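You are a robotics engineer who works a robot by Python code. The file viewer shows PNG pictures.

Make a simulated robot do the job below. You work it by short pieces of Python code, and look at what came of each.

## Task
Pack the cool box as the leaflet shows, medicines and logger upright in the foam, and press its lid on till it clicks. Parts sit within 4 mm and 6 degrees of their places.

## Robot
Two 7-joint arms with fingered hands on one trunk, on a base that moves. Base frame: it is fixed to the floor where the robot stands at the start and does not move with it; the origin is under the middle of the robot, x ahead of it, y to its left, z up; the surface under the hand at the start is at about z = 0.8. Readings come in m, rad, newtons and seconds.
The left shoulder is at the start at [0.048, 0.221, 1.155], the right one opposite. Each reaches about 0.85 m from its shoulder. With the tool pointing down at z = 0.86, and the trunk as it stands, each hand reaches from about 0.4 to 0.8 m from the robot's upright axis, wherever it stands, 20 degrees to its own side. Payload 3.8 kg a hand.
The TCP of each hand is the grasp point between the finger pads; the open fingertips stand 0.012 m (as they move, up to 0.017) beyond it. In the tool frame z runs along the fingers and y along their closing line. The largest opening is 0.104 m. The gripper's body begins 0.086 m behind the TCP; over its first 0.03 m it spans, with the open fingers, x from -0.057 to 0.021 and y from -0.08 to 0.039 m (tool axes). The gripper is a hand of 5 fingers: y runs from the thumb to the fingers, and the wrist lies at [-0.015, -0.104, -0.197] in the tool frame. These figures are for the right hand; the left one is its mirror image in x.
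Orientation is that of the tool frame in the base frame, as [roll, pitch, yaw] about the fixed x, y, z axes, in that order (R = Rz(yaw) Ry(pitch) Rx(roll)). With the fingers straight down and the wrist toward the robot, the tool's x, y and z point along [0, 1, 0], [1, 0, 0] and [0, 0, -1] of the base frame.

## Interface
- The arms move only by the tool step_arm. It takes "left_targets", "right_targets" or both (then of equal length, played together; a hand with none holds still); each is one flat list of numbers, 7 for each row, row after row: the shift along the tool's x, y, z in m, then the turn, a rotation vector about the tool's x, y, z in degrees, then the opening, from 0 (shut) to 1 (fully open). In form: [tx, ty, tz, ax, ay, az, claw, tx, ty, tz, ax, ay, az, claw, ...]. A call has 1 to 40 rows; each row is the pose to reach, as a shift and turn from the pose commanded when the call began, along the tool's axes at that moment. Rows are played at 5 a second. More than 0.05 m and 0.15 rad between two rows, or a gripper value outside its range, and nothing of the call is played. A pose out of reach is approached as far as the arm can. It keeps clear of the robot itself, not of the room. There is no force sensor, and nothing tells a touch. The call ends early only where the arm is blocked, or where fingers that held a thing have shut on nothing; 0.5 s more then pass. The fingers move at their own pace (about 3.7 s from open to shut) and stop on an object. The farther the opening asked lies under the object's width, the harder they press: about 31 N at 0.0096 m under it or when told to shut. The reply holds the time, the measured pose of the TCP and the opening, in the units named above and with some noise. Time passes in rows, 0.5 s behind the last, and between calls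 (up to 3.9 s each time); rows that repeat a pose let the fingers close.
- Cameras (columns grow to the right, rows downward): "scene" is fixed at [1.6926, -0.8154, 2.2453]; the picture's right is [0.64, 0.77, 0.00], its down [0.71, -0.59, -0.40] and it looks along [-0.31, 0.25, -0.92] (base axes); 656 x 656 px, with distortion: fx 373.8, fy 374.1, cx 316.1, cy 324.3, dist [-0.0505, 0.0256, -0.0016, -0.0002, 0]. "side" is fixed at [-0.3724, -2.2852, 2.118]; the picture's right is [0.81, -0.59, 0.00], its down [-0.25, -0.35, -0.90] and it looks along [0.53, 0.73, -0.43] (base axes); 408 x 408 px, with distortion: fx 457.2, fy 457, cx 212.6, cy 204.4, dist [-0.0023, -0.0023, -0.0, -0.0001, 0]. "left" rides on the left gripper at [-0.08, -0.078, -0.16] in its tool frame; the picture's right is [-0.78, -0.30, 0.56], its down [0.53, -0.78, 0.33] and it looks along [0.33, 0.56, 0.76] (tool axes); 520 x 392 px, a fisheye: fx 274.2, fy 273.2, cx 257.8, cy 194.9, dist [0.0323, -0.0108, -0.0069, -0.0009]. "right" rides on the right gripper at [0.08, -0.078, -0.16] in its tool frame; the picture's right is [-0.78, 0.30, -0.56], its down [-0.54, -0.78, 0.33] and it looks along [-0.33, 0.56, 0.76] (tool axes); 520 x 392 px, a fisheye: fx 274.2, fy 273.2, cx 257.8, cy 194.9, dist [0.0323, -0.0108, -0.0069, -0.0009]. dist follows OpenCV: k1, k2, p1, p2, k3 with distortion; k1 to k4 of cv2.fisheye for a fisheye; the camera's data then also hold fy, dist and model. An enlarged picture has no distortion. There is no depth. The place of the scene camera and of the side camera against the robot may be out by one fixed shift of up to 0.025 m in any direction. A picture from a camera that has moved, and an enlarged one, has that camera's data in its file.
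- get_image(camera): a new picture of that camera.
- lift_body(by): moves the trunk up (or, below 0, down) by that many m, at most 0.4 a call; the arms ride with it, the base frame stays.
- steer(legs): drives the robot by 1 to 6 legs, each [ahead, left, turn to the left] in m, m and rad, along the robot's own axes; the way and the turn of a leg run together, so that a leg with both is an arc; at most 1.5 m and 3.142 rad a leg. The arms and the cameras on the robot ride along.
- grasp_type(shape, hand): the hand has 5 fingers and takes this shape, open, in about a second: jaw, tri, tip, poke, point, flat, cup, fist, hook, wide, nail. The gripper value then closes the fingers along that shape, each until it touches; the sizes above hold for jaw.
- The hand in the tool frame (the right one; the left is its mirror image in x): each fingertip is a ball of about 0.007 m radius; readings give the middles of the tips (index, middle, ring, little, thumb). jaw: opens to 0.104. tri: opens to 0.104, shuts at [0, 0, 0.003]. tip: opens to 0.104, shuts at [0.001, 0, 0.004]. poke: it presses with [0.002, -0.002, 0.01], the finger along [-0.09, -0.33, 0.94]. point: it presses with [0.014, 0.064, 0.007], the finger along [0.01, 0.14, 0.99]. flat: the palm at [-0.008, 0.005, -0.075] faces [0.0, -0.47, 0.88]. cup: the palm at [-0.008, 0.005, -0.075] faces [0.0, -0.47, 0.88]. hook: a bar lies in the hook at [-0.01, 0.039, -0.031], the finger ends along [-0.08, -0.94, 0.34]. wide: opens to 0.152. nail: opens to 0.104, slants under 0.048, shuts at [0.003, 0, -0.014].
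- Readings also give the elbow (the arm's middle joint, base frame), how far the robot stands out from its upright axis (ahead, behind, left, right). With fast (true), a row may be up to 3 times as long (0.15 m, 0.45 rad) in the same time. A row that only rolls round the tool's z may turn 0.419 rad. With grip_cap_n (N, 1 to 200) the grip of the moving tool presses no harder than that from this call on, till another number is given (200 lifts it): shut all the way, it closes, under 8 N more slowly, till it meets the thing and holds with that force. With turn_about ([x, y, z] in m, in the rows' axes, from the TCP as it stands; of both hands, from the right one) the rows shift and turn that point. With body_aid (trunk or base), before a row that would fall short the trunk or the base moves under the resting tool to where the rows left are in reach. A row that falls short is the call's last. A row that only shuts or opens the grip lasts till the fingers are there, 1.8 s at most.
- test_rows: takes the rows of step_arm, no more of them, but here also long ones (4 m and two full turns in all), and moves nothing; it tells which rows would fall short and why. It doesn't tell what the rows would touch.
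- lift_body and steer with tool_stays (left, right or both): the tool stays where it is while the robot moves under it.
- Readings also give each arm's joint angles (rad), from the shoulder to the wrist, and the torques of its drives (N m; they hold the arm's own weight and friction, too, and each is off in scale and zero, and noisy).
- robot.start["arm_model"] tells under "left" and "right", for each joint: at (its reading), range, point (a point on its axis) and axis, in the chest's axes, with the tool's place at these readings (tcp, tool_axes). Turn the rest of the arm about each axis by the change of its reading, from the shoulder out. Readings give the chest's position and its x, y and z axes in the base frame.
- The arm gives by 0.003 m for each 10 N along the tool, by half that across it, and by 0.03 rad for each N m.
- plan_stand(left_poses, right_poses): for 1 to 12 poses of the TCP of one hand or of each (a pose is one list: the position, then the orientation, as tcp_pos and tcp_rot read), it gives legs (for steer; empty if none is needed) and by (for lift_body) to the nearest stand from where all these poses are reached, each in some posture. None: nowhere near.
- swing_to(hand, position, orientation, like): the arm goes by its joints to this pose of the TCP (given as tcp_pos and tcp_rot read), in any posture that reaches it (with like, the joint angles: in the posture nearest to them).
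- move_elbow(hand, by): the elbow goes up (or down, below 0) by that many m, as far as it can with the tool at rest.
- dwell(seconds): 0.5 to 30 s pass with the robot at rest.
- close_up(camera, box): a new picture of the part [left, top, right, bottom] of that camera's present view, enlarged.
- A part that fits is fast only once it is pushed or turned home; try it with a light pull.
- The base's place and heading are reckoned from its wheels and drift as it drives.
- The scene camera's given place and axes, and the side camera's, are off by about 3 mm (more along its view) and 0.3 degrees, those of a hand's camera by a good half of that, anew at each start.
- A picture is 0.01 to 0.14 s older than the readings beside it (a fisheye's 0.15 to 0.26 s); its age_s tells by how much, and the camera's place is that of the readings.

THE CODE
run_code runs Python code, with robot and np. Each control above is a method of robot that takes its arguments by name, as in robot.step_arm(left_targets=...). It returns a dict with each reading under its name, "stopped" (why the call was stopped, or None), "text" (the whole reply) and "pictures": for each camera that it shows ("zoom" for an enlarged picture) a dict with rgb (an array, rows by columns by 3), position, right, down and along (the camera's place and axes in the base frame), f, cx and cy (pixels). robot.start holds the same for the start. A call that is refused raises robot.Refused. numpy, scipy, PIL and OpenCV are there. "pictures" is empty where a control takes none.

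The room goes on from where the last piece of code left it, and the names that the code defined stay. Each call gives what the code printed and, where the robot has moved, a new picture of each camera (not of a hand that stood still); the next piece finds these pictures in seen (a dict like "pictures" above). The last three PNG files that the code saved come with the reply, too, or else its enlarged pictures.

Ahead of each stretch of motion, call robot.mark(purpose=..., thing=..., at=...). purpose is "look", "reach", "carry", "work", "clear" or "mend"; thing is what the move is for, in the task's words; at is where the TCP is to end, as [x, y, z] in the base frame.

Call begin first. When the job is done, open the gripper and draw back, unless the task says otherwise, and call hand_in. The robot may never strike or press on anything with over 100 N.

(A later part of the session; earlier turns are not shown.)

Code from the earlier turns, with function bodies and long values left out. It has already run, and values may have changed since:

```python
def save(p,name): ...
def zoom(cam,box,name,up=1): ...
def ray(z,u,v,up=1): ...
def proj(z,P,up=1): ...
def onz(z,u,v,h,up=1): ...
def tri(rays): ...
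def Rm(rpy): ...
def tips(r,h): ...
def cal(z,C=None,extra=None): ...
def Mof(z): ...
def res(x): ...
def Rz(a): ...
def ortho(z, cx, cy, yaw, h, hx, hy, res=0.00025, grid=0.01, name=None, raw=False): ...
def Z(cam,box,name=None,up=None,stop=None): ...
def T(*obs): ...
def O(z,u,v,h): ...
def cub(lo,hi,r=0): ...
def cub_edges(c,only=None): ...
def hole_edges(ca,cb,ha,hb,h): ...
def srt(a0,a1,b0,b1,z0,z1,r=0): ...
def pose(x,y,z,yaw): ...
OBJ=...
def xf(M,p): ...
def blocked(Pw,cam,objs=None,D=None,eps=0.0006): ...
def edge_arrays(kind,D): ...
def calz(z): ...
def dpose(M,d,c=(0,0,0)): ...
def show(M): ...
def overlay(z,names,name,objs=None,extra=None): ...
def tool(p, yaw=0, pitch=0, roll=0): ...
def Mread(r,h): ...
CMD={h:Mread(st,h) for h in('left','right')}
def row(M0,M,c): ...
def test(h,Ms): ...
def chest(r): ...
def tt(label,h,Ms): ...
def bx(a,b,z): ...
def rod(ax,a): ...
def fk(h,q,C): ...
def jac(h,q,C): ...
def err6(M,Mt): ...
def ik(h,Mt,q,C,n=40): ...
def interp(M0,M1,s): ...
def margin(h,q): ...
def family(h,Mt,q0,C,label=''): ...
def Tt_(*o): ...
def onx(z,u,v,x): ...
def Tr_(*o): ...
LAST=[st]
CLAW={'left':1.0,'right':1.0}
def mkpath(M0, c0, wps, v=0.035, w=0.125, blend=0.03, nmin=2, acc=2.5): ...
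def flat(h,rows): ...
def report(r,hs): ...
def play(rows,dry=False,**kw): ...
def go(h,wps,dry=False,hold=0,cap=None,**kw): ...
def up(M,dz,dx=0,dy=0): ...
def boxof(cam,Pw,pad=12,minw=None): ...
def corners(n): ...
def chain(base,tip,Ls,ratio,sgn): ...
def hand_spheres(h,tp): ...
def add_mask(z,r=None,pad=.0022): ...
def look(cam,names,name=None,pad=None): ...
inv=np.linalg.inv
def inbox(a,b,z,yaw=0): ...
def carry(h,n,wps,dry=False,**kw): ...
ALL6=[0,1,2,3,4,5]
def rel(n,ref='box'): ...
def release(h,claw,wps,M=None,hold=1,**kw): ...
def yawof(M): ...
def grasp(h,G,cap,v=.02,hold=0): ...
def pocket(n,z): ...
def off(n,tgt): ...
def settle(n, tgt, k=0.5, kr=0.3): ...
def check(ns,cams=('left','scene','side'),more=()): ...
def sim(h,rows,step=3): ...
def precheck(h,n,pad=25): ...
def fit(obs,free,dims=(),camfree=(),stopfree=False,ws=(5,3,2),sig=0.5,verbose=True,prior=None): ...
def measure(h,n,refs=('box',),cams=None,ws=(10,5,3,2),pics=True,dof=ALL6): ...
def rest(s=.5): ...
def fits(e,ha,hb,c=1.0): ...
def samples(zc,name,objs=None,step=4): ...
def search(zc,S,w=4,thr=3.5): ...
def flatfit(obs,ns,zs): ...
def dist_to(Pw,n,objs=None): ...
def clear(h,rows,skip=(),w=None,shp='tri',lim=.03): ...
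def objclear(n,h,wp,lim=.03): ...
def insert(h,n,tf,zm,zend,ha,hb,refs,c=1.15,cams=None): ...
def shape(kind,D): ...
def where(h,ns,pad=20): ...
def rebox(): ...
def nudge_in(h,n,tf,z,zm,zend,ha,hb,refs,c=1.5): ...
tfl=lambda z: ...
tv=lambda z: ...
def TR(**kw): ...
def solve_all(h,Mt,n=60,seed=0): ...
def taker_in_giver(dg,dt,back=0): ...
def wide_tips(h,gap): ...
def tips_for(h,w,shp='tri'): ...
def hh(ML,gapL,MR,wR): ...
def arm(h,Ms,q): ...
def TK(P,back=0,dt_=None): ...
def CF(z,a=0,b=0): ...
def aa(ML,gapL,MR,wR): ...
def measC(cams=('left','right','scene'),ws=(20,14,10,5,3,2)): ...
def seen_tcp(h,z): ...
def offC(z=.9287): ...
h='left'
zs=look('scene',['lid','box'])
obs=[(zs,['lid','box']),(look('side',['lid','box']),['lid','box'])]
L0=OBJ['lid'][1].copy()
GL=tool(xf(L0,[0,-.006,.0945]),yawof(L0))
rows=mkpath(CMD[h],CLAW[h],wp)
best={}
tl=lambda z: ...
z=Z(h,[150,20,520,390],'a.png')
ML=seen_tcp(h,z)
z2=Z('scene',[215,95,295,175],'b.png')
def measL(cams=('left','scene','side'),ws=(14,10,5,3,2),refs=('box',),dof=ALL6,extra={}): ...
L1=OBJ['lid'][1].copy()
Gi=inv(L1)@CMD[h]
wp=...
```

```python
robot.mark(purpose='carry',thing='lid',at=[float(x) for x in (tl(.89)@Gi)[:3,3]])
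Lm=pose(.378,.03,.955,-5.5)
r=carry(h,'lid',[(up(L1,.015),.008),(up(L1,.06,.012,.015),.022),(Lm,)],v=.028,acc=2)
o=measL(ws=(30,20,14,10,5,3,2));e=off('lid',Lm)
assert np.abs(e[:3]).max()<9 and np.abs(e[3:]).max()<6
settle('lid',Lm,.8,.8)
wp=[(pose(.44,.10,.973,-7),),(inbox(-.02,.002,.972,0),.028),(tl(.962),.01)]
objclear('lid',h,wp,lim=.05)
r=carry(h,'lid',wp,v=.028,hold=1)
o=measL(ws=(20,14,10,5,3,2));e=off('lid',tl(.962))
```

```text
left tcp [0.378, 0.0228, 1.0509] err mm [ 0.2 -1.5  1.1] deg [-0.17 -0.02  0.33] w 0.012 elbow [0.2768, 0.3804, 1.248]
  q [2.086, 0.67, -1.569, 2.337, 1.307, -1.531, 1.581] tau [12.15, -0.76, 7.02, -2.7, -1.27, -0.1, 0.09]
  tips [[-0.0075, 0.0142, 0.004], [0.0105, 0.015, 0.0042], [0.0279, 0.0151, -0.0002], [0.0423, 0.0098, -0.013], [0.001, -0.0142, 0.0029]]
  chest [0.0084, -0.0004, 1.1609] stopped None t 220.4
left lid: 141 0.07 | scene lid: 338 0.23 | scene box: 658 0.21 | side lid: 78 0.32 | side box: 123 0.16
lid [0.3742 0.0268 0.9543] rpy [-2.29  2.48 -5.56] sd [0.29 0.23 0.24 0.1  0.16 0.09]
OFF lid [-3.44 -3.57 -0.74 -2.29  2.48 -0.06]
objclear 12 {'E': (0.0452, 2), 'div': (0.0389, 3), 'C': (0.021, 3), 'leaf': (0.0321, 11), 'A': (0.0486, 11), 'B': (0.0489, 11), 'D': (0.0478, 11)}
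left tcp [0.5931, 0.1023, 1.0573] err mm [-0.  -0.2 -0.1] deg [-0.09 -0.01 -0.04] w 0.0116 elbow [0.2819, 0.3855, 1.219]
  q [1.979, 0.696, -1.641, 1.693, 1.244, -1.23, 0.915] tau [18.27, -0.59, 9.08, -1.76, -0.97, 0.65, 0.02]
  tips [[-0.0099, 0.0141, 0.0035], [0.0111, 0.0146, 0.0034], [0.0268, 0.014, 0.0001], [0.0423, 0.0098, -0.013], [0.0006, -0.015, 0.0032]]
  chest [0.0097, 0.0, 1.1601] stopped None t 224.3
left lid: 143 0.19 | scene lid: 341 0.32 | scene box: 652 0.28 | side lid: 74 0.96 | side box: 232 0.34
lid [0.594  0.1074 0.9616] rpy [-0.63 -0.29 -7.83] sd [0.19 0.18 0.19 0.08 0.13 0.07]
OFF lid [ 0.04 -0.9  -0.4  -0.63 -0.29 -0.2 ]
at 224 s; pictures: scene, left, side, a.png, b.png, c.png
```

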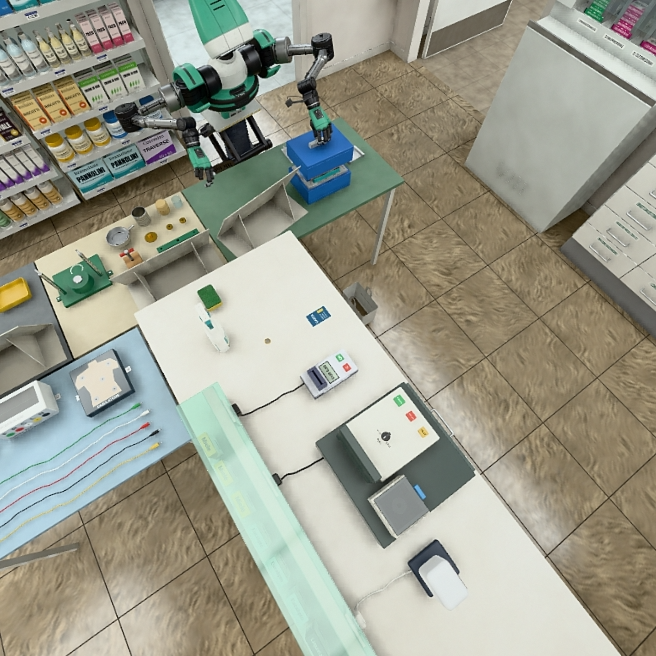

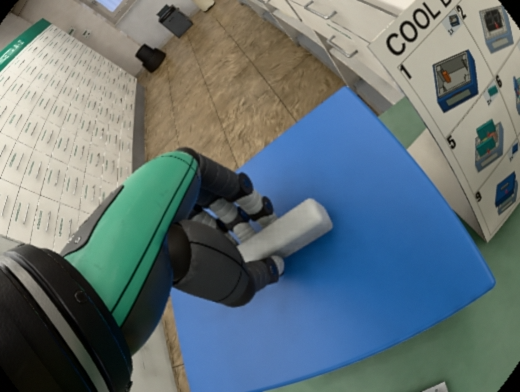

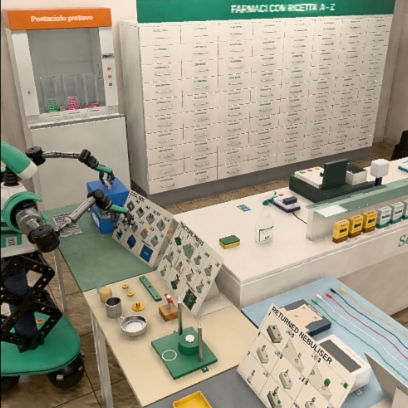

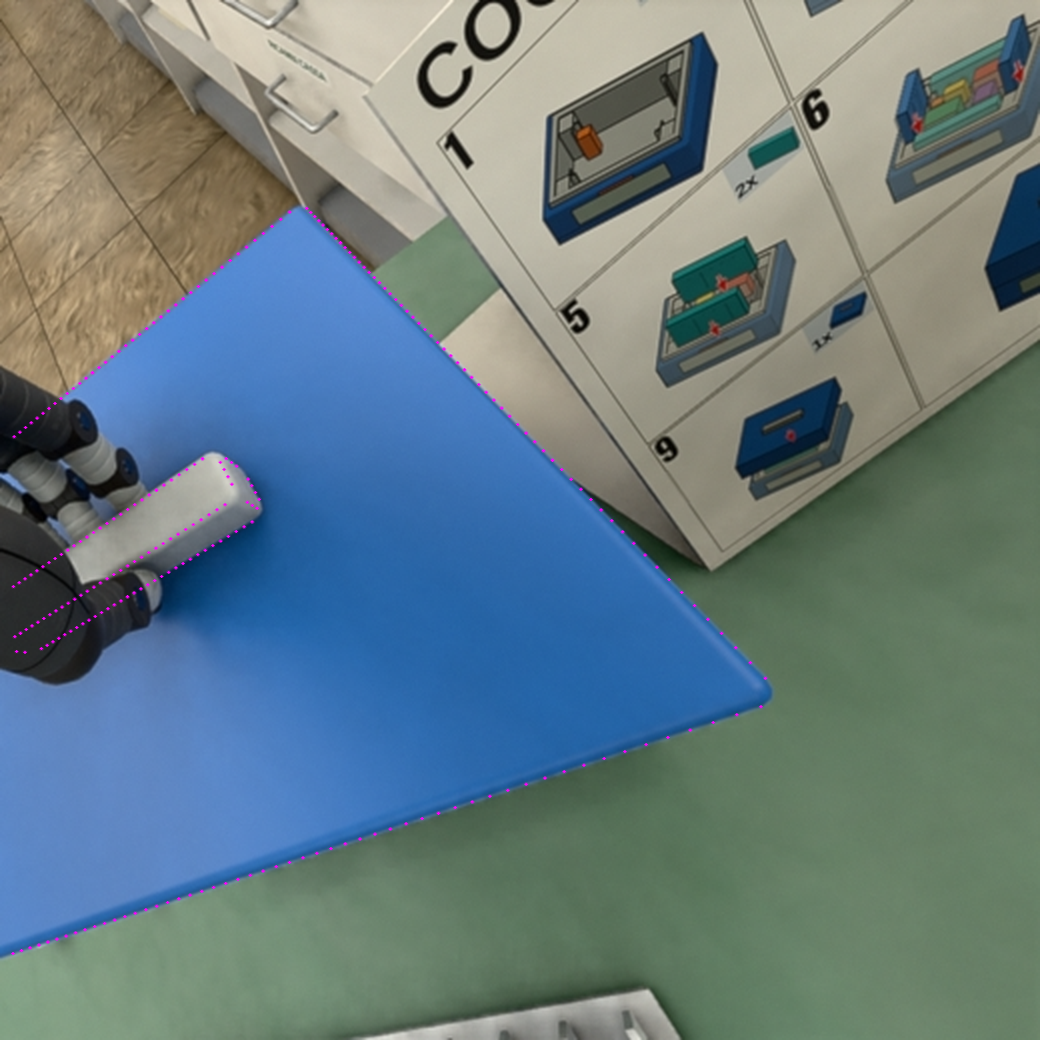

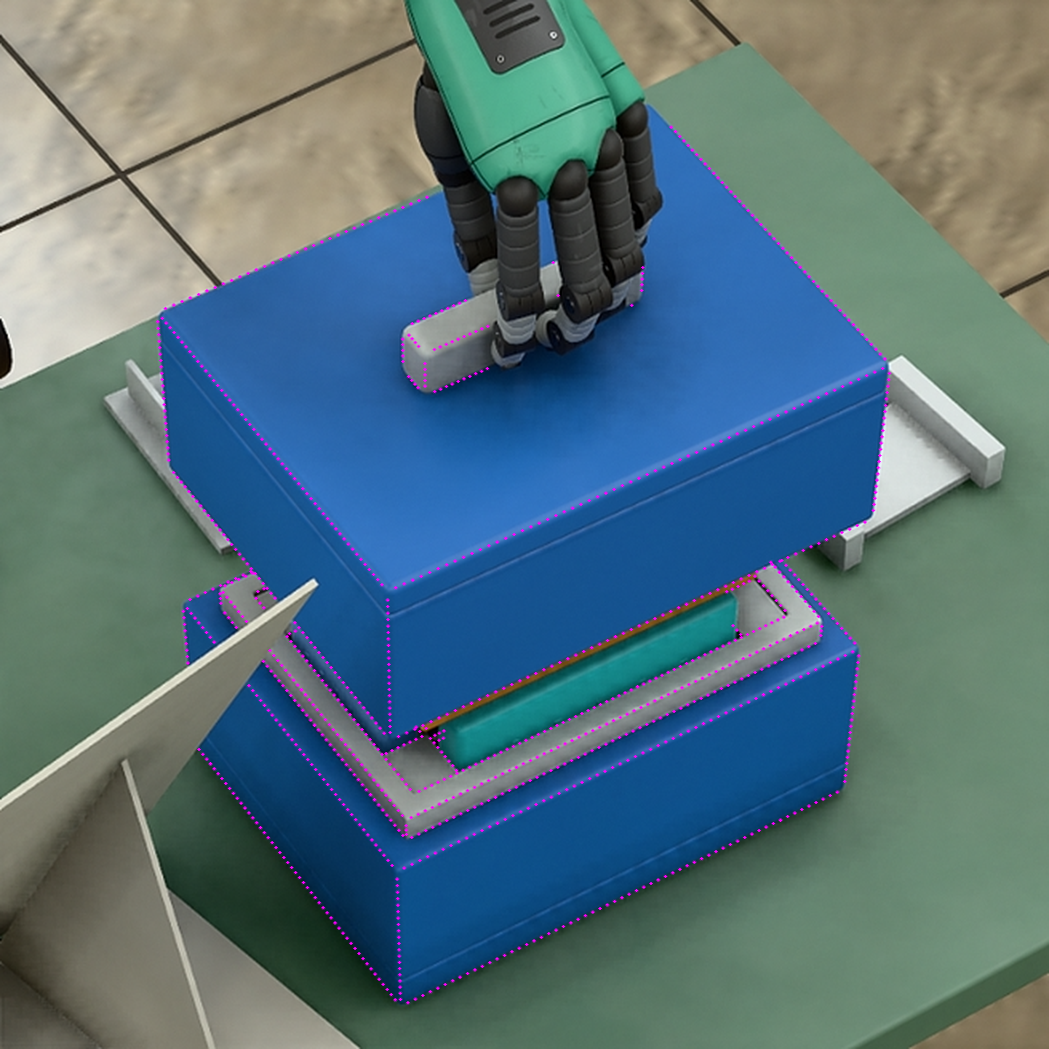

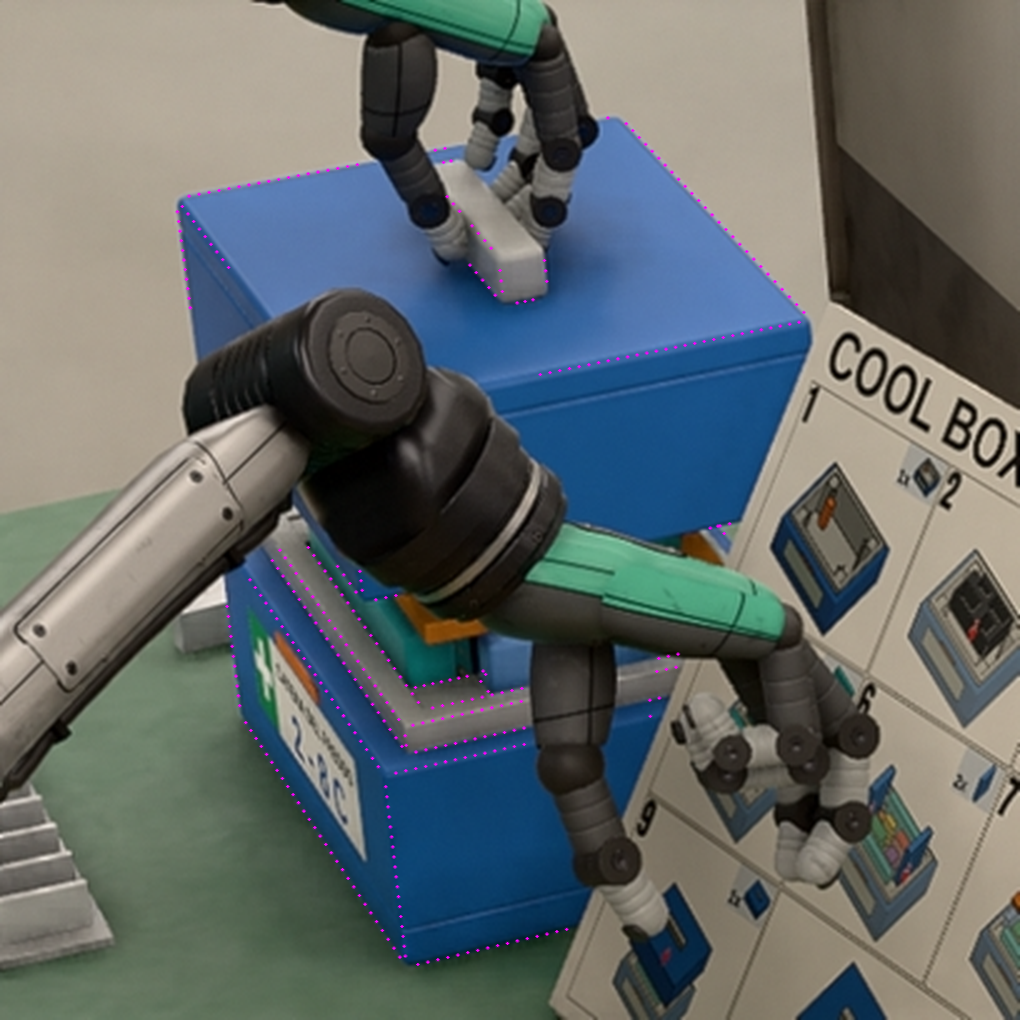

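```python
settle('lid',tl(.962),.7,.8)
r=carry(h,'lid',[(tl(.915),.014),(tl(.904),.007)],acc=2,hold=1)
o=measL(cams=('left','scene','side','right'),ws=(10,5,3,2));e=off('lid',tl(.904))
overlay(o[3][0],o[3][1],'a.png')
```

```text
left tcp [0.5935, 0.1009, 1.0009] err mm [ 0.  -1.4  1.1] deg [-0.18  0.05 -0.14] w 0.0117 elbow [0.286, 0.3893, 1.1936]
  q [1.883, 0.703, -1.679, 1.724, 1.14, -1.168, 0.976] tau [18.06, -0.92, 9.19, -0.63, -1.08, 0.55, 0.09]
  tips [[-0.0061, 0.0146, 0.0041], [0.0102, 0.0143, 0.0037], [0.0273, 0.0131, -0.0001], [0.0423, 0.0098, -0.013], [0.0006, -0.015, 0.0032]]
  chest [0.0098, 0.0, 1.1601] stopped None t 226.0
left lid: 140 0.16 | scene lid: 339 0.30 | scene box: 316 0.50 | side lid: 82 0.30 | side box: 151 0.44 | right lid: 4 0.55 | right box: 31 0.47
lid [0.5942 0.1096 0.9039] rpy [ 0.47 -0.29 -4.  ] sd [0.2  0.19 0.2  0.09 0.13 0.07]
OFF lid [-0.12  1.27 -0.1   0.47 -0.29  3.63]
at 226 s; pictures: scene, left, side, b.png, c.png, a.png
```

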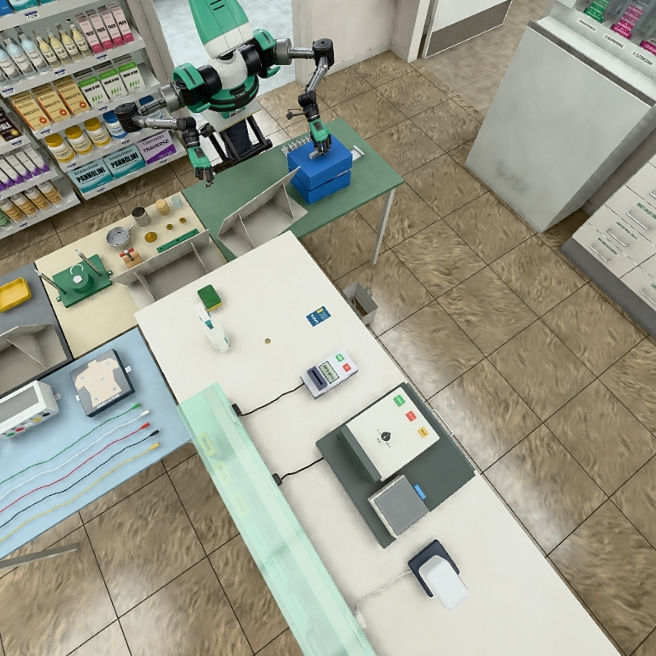

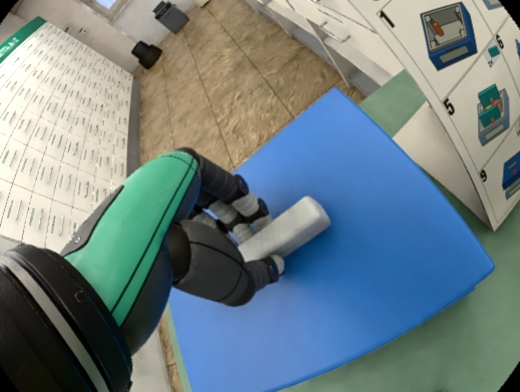

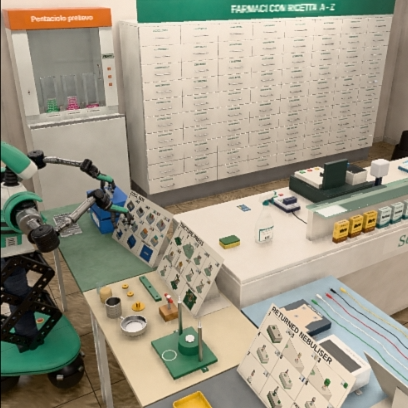

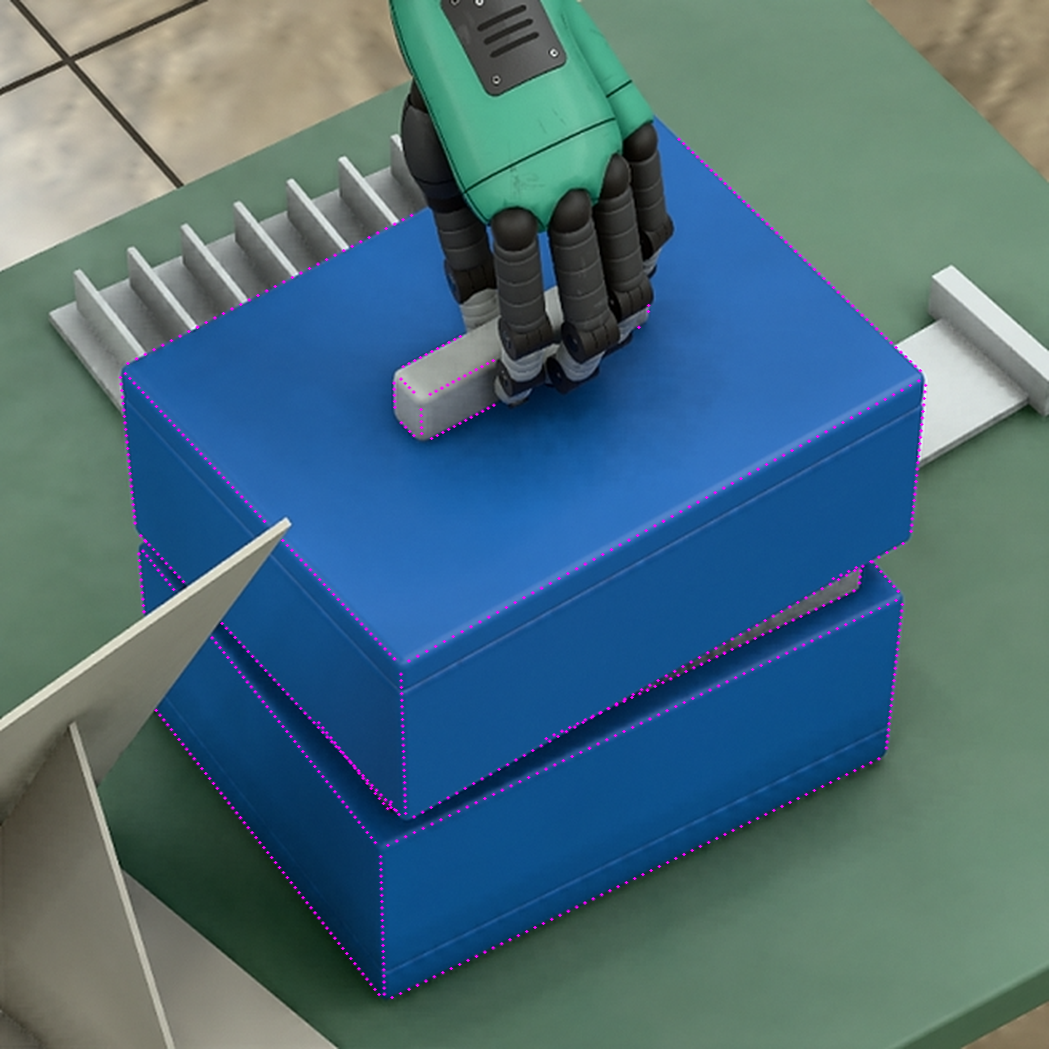

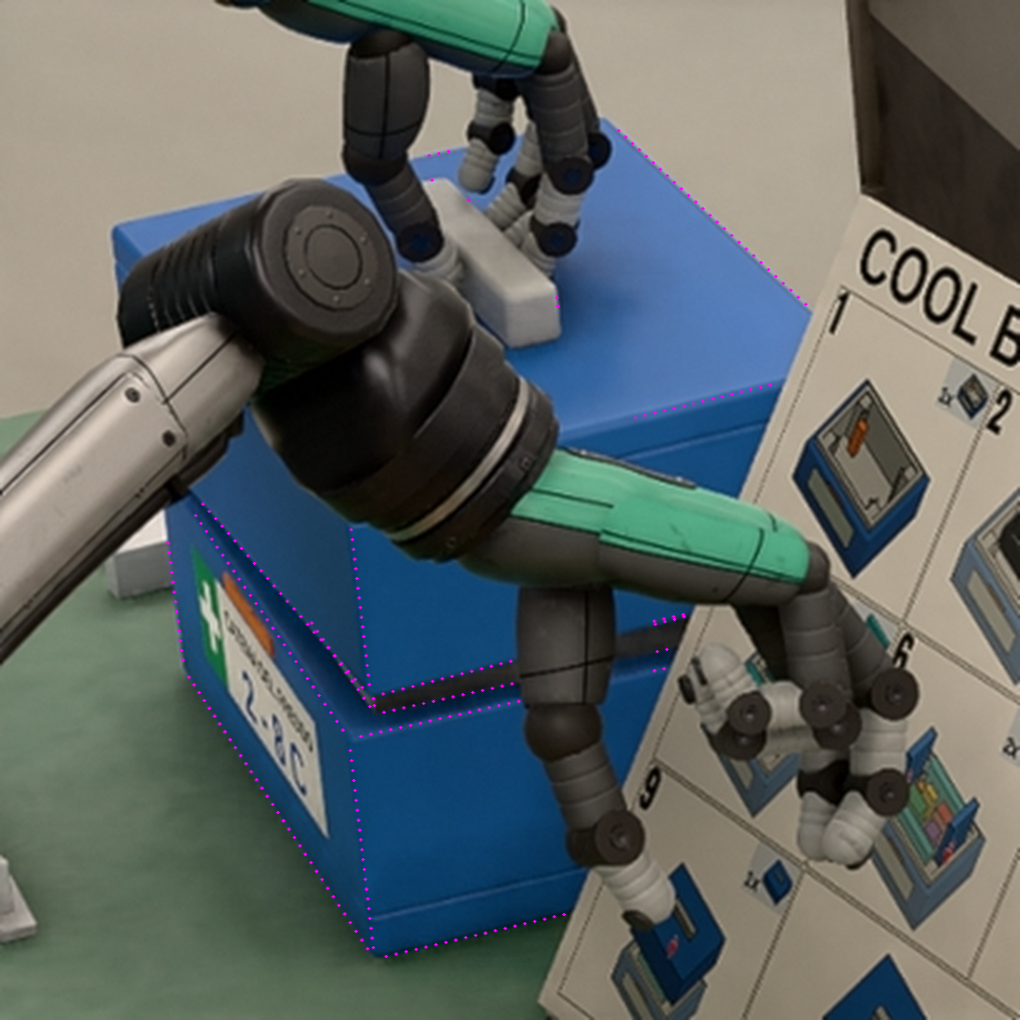

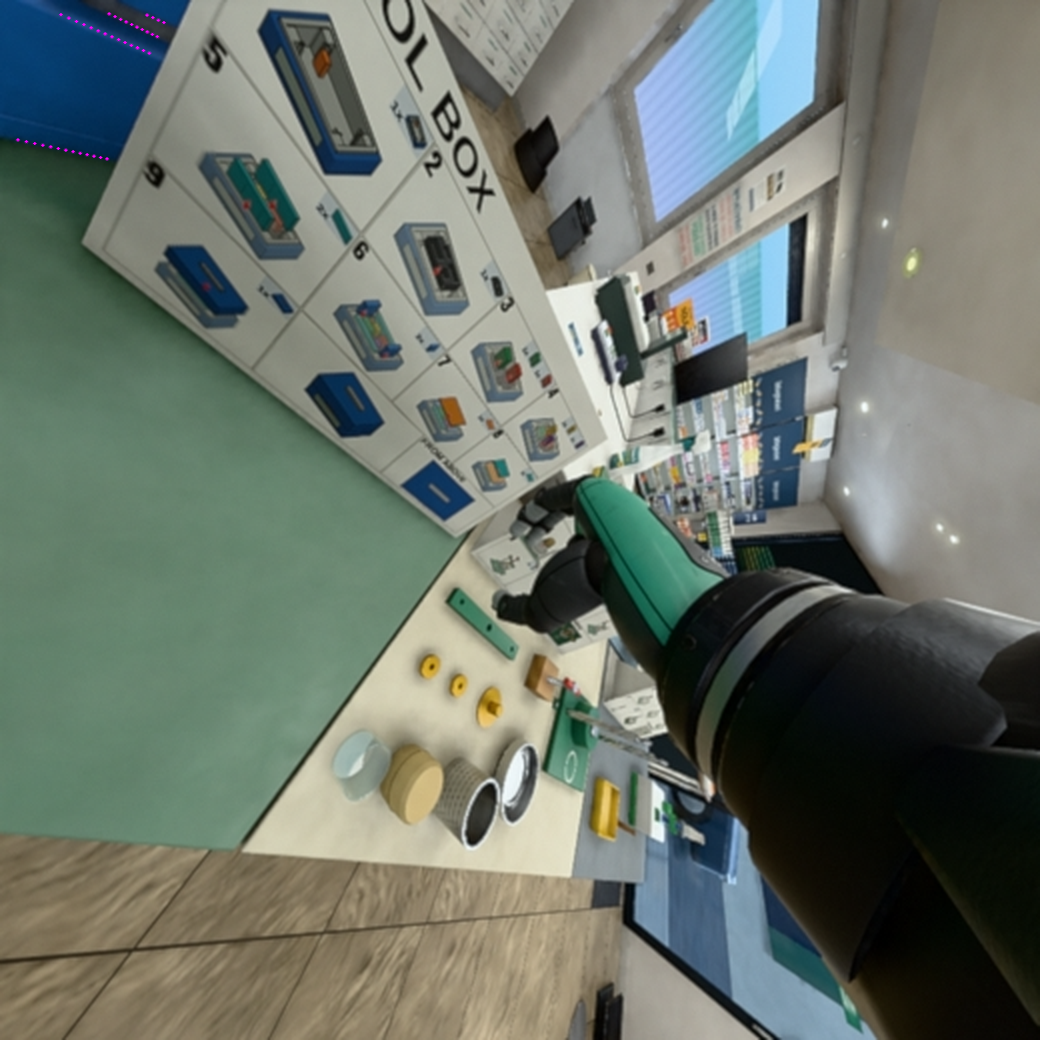

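```python
settle('lid',tl(.904),.6,.7)
r=carry(h,'lid',[(tl(.9025),.003)],acc=1.2,hold=1,w=.025,cap=17)
o=measL(ws=(14,10,5,3,2));e=off('lid',tl(.9025))
```

```text
left tcp [0.5945, 0.1002, 0.9992] err mm [ 0.9 -1.9  0.8] deg [-0.09 -0.08 -0.18] w 0.013 elbow [0.2835, 0.3892, 1.1963]
  q [1.894, 0.714, -1.695, 1.723, 1.166, -1.129, 0.927] tau [17.7, -0.35, 9.3, -0.88, -0.96, 0.57, 0.08]
  tips [[-0.0061, 0.0146, 0.0041], [0.0102, 0.0143, 0.0037], [0.0273, 0.0131, -0.0001], [0.0422, 0.0112, -0.0114], [0.0004, -0.0163, 0.0029]]
  chest [0.0098, -0.0001, 1.1599] stopped None t 227.3
left lid: 145 0.14 | scene lid: 335 0.22 | scene box: 270 0.32 | side lid: 82 0.36 | side box: 154 0.70
lid [0.5957 0.1058 0.9029] rpy [-1.47 -1.42 -8.25] sd [0.26 0.24 0.24 0.1  0.13 0.09]
OFF lid [ 1.86 -2.23  0.41 -1.47 -1.42 -0.62]
at 227 s; pictures: scene, side, a.png, b.png, c.png
```

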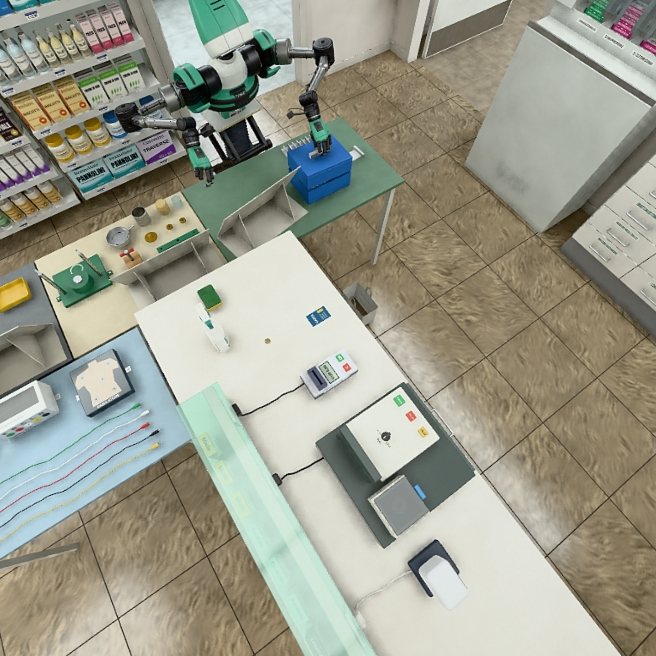

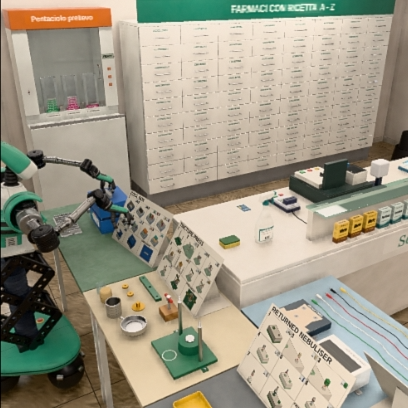

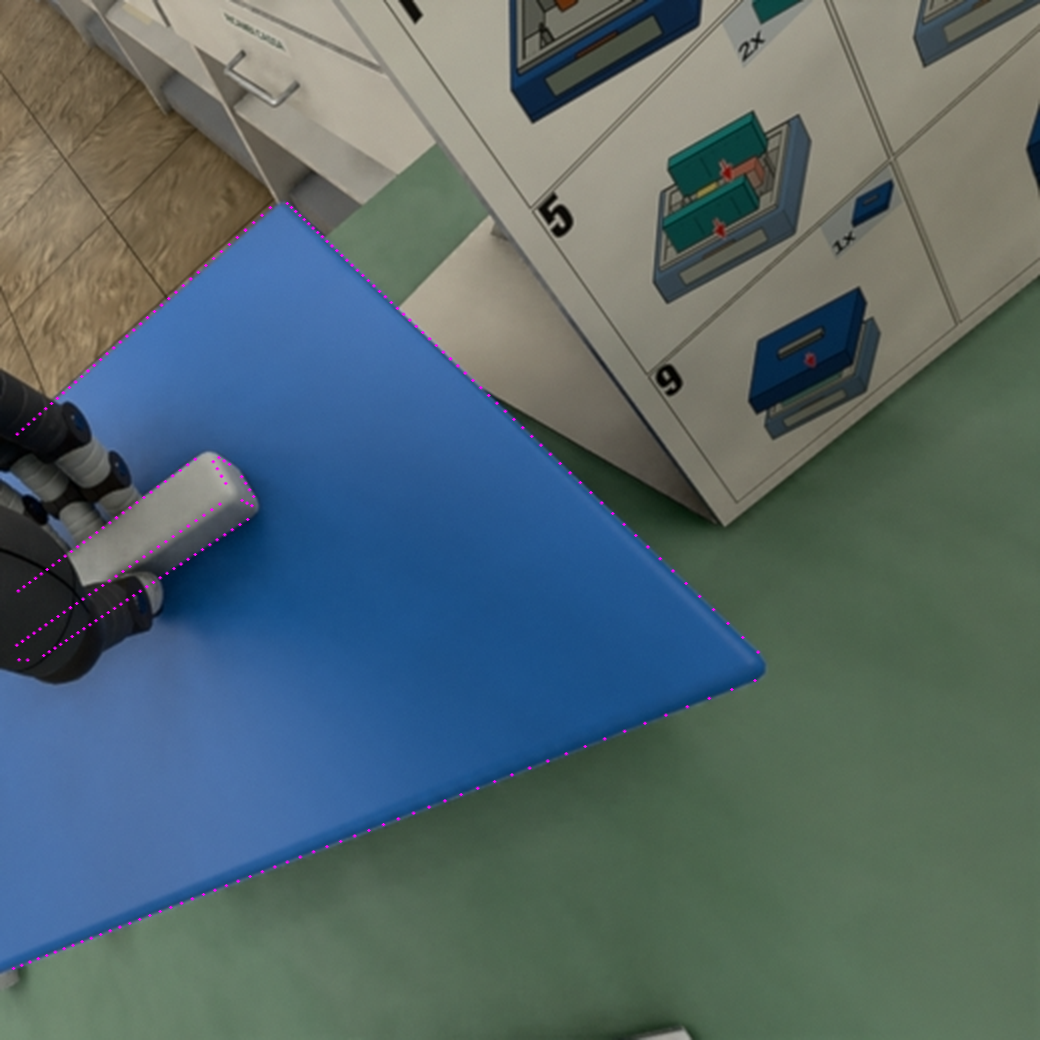

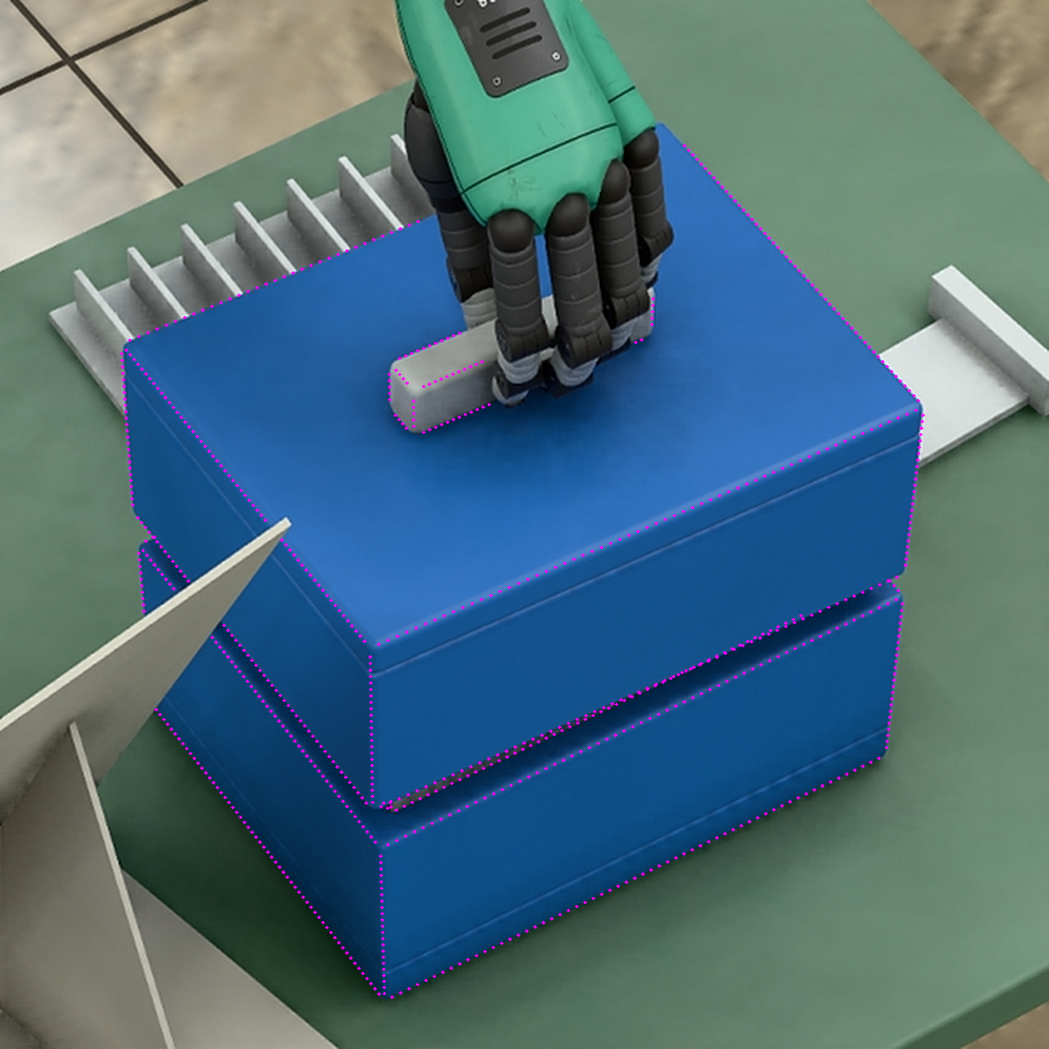

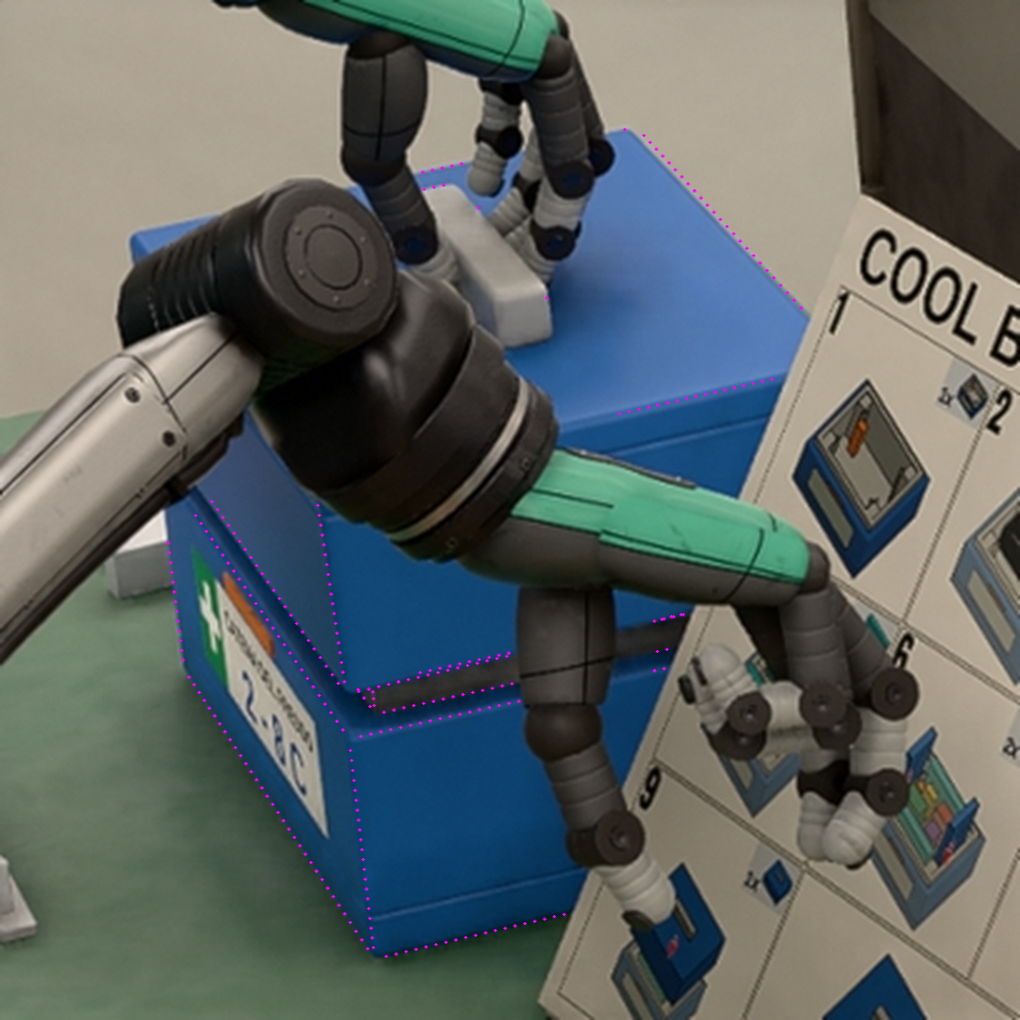

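```python
settle('lid',tl(.9025),.85,.85)
r=carry(h,'lid',[(tl(.9012),.003)],acc=1.1,hold=1,w=.02)
o=measL(ws=(10,5,3,2));e=off('lid',tl(.9012))
if fits(e,.081,.111,2.0):
    settle('lid',tl(.9012),.7,.6)
    r=carry(h,'lid',[(tl(.899),.002),(tl(.891),.004)],acc=1.2,hold=1)
    o=measL(ws=(10,5,3,2));e=off('lid',tl(.891))
```

```text
left tcp [0.5953, 0.1007, 0.9975] err mm [ 1.3 -1.1  0.9] deg [-0.03 -0.16 -0.03] w 0.013 elbow [0.2879, 0.3856, 1.1989]
  q [1.897, 0.689, -1.698, 1.7, 1.173, -1.159, 0.922] tau [17.77, -1.19, 8.98, -1.4, -1.1, 0.49, 0.11]
  tips [[-0.0061, 0.0146, 0.0041], [0.0102, 0.0143, 0.0037], [0.0273, 0.0131, -0.0001], [0.0428, 0.0096, -0.0123], [0.0004, -0.0163, 0.0029]]
  chest [0.0097, 0.0, 1.1599] stopped None t 228.2
left lid: 142 0.21 | scene lid: 332 0.22 | scene box: 263 0.32 | side lid: 80 0.20 | side box: 135 0.51
lid [0.5941 0.11   0.9008] rpy [ 0.23  0.09 -5.87] sd [0.21 0.2  0.22 0.1  0.13 0.08]
OFF lid [-0.27  1.7  -0.45  0.23  0.09  1.76]
left tcp [0.5943, 0.0998, 0.9869] err mm [ 0.5 -1.   0. ] deg [ 0.12 -0.06  0.22] w 0.013 elbow [0.2897, 0.3836, 1.1932]
  q [1.878, 0.691, -1.703, 1.702, 1.161, -1.138, 0.916] tau [18.0, -0.96, 9.13, -0.73, -1.02, 0.61, 0.12]
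  tips [[-0.0061, 0.0146, 0.0041], [0.0102, 0.0143, 0.0037], [0.0273, 0.0131, -0.0001], [0.0428, 0.0096, -0.0123], [0.0004, -0.0163, 0.0029]]
  chest [0.0098, -0.0001, 1.1599] stopped None t 229.3
left lid: 144 0.15 | scene lid: 280 0.15 | scene box: 286 0.26 | side lid: 84 0.30 | side box: 123 0.25
lid [0.5938 0.1089 0.8901] rpy [-0.06 -0.05 -7.19] sd [0.21 0.21 0.23 0.1  0.14 0.08]
OFF lid [-0.4   0.55 -0.93 -0.06 -0.05  0.44]
at 229 s; pictures: scene, left, side, a.png, b.png, c.png
```

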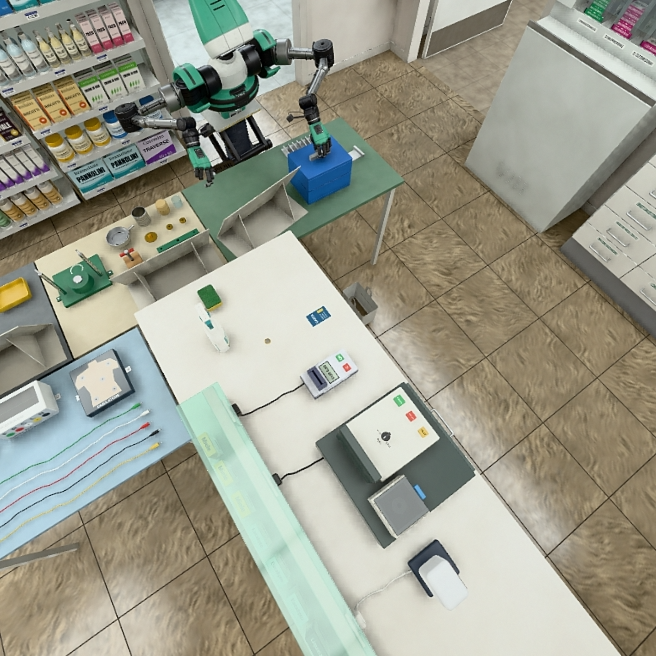

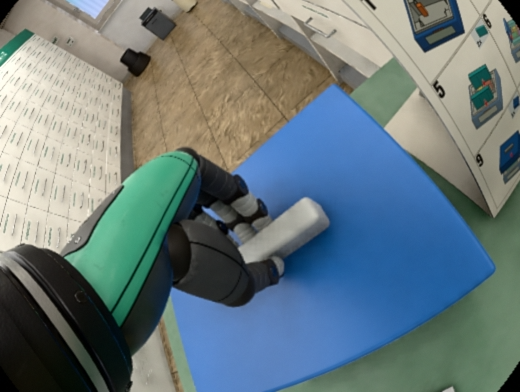

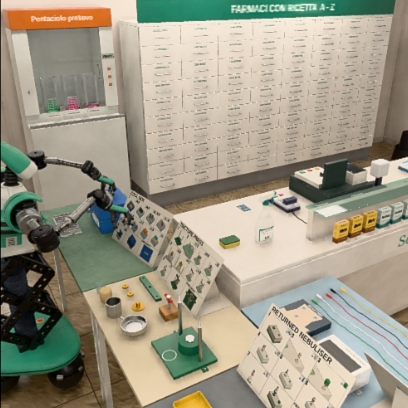

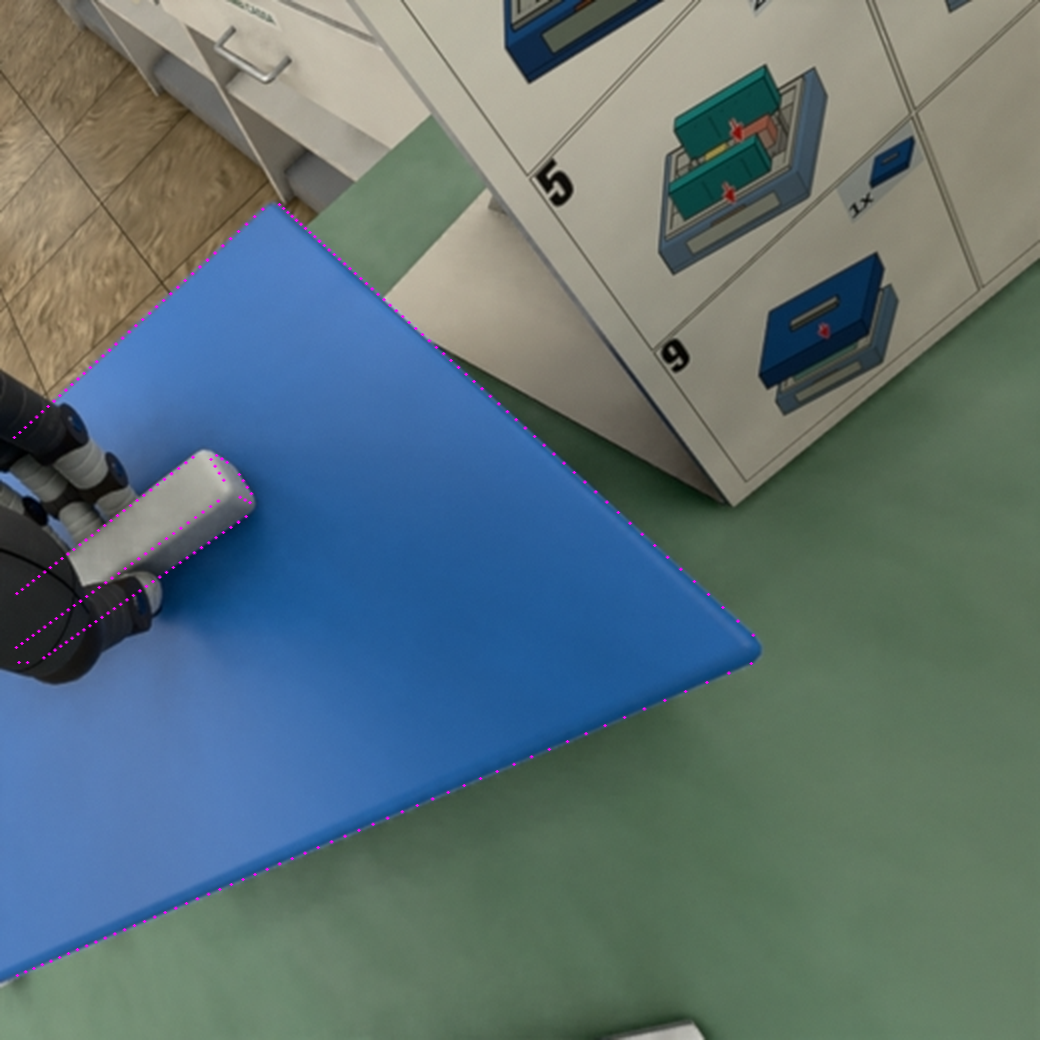

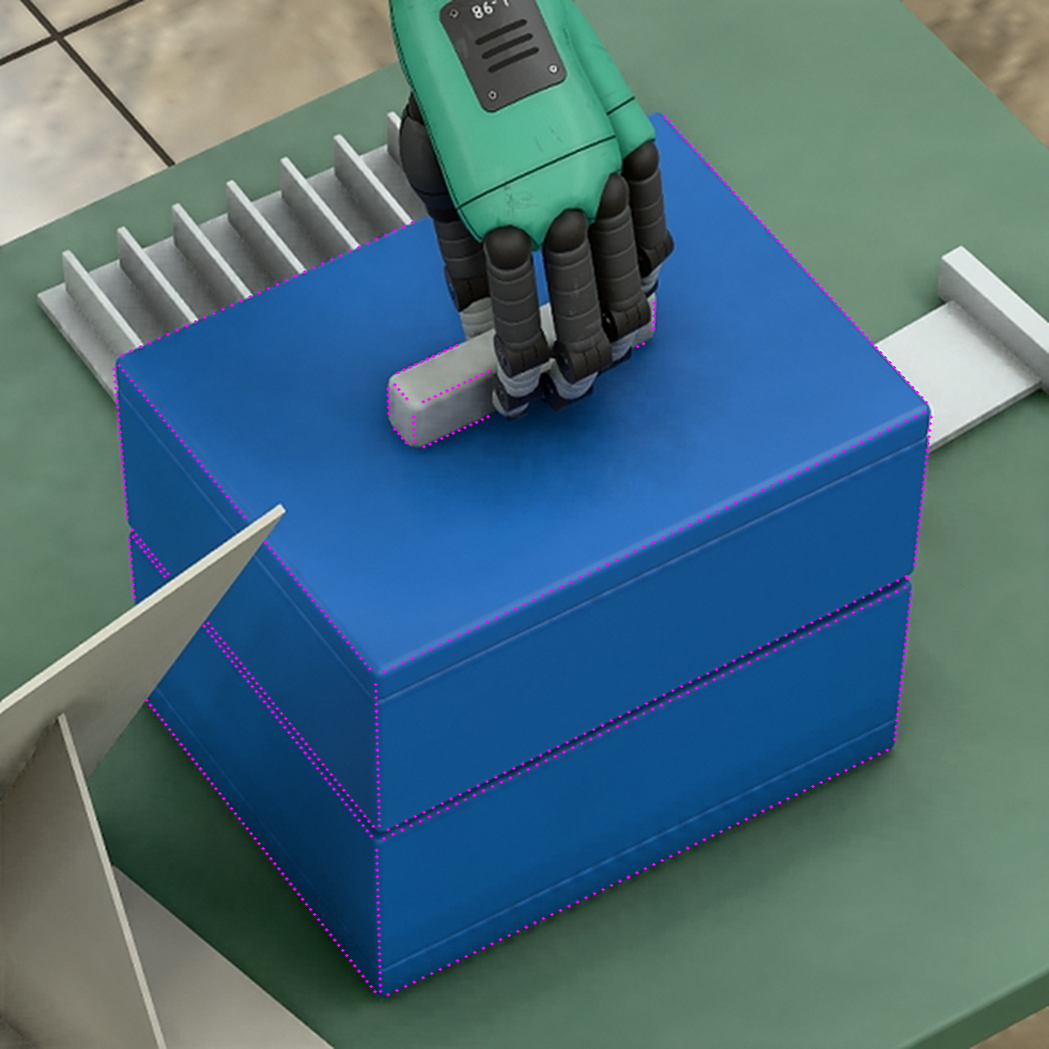

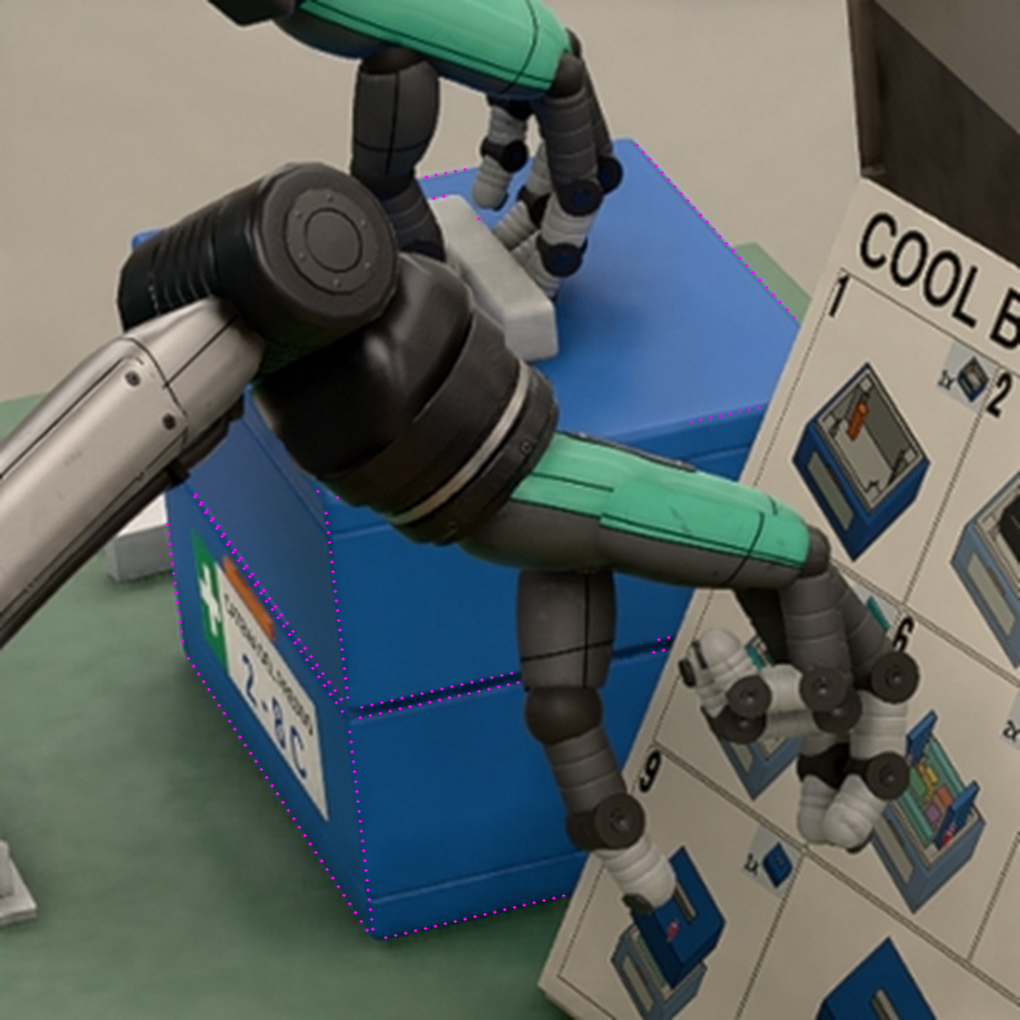

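```python
settle('lid',tl(.8901),.5,.5)
MS=tl(.887)@inv(OBJ['lid'][1])@CMD[h]   # hand pose with the lid just home
robot.mark(purpose='work',thing='lid',at=[float(x) for x in up(MS,-.004)[:3,3]])
r=go(h,[(up(MS,-.010),0,.003)],acc=1.2,hold=1,cap=30)
o=measL(ws=(10,5,3,2));e=off('lid',tl(.887))
```

```text
left tcp [0.5947, 0.0987, 0.9843] err mm [ 0.7 -1.8 10.5] deg [ 0.01 -0.48 -0.32] w 0.0118 elbow [0.2936, 0.3858, 1.1897]
  q [1.864, 0.693, -1.702, 1.702, 1.148, -1.122, 0.909] tau [8.67, -1.92, 2.81, -0.22, 0.13, 0.0, 0.07]
  tips [[-0.0019, 0.0139, 0.0048], [0.0113, 0.0136, 0.0032], [0.0273, 0.0131, -0.0001], [0.0421, 0.0096, -0.012], [0.0011, -0.0146, 0.0021]]
  chest [0.0059, 0.0009, 1.1597] stopped None t 231.1
left lid: 145 0.21 | scene lid: 280 0.18 | scene box: 287 0.23 | side lid: 57 0.24 | side box: 124 0.29
lid [0.594  0.1081 0.8879] rpy [ 0.06 -0.11 -7.47] sd [0.22 0.22 0.23 0.13 0.19 0.09]
OFF lid [-0.04 -0.17  0.94  0.06 -0.11  0.16]
at 231 s; pictures: scene, left, side, a.png, b.png, c.png
```

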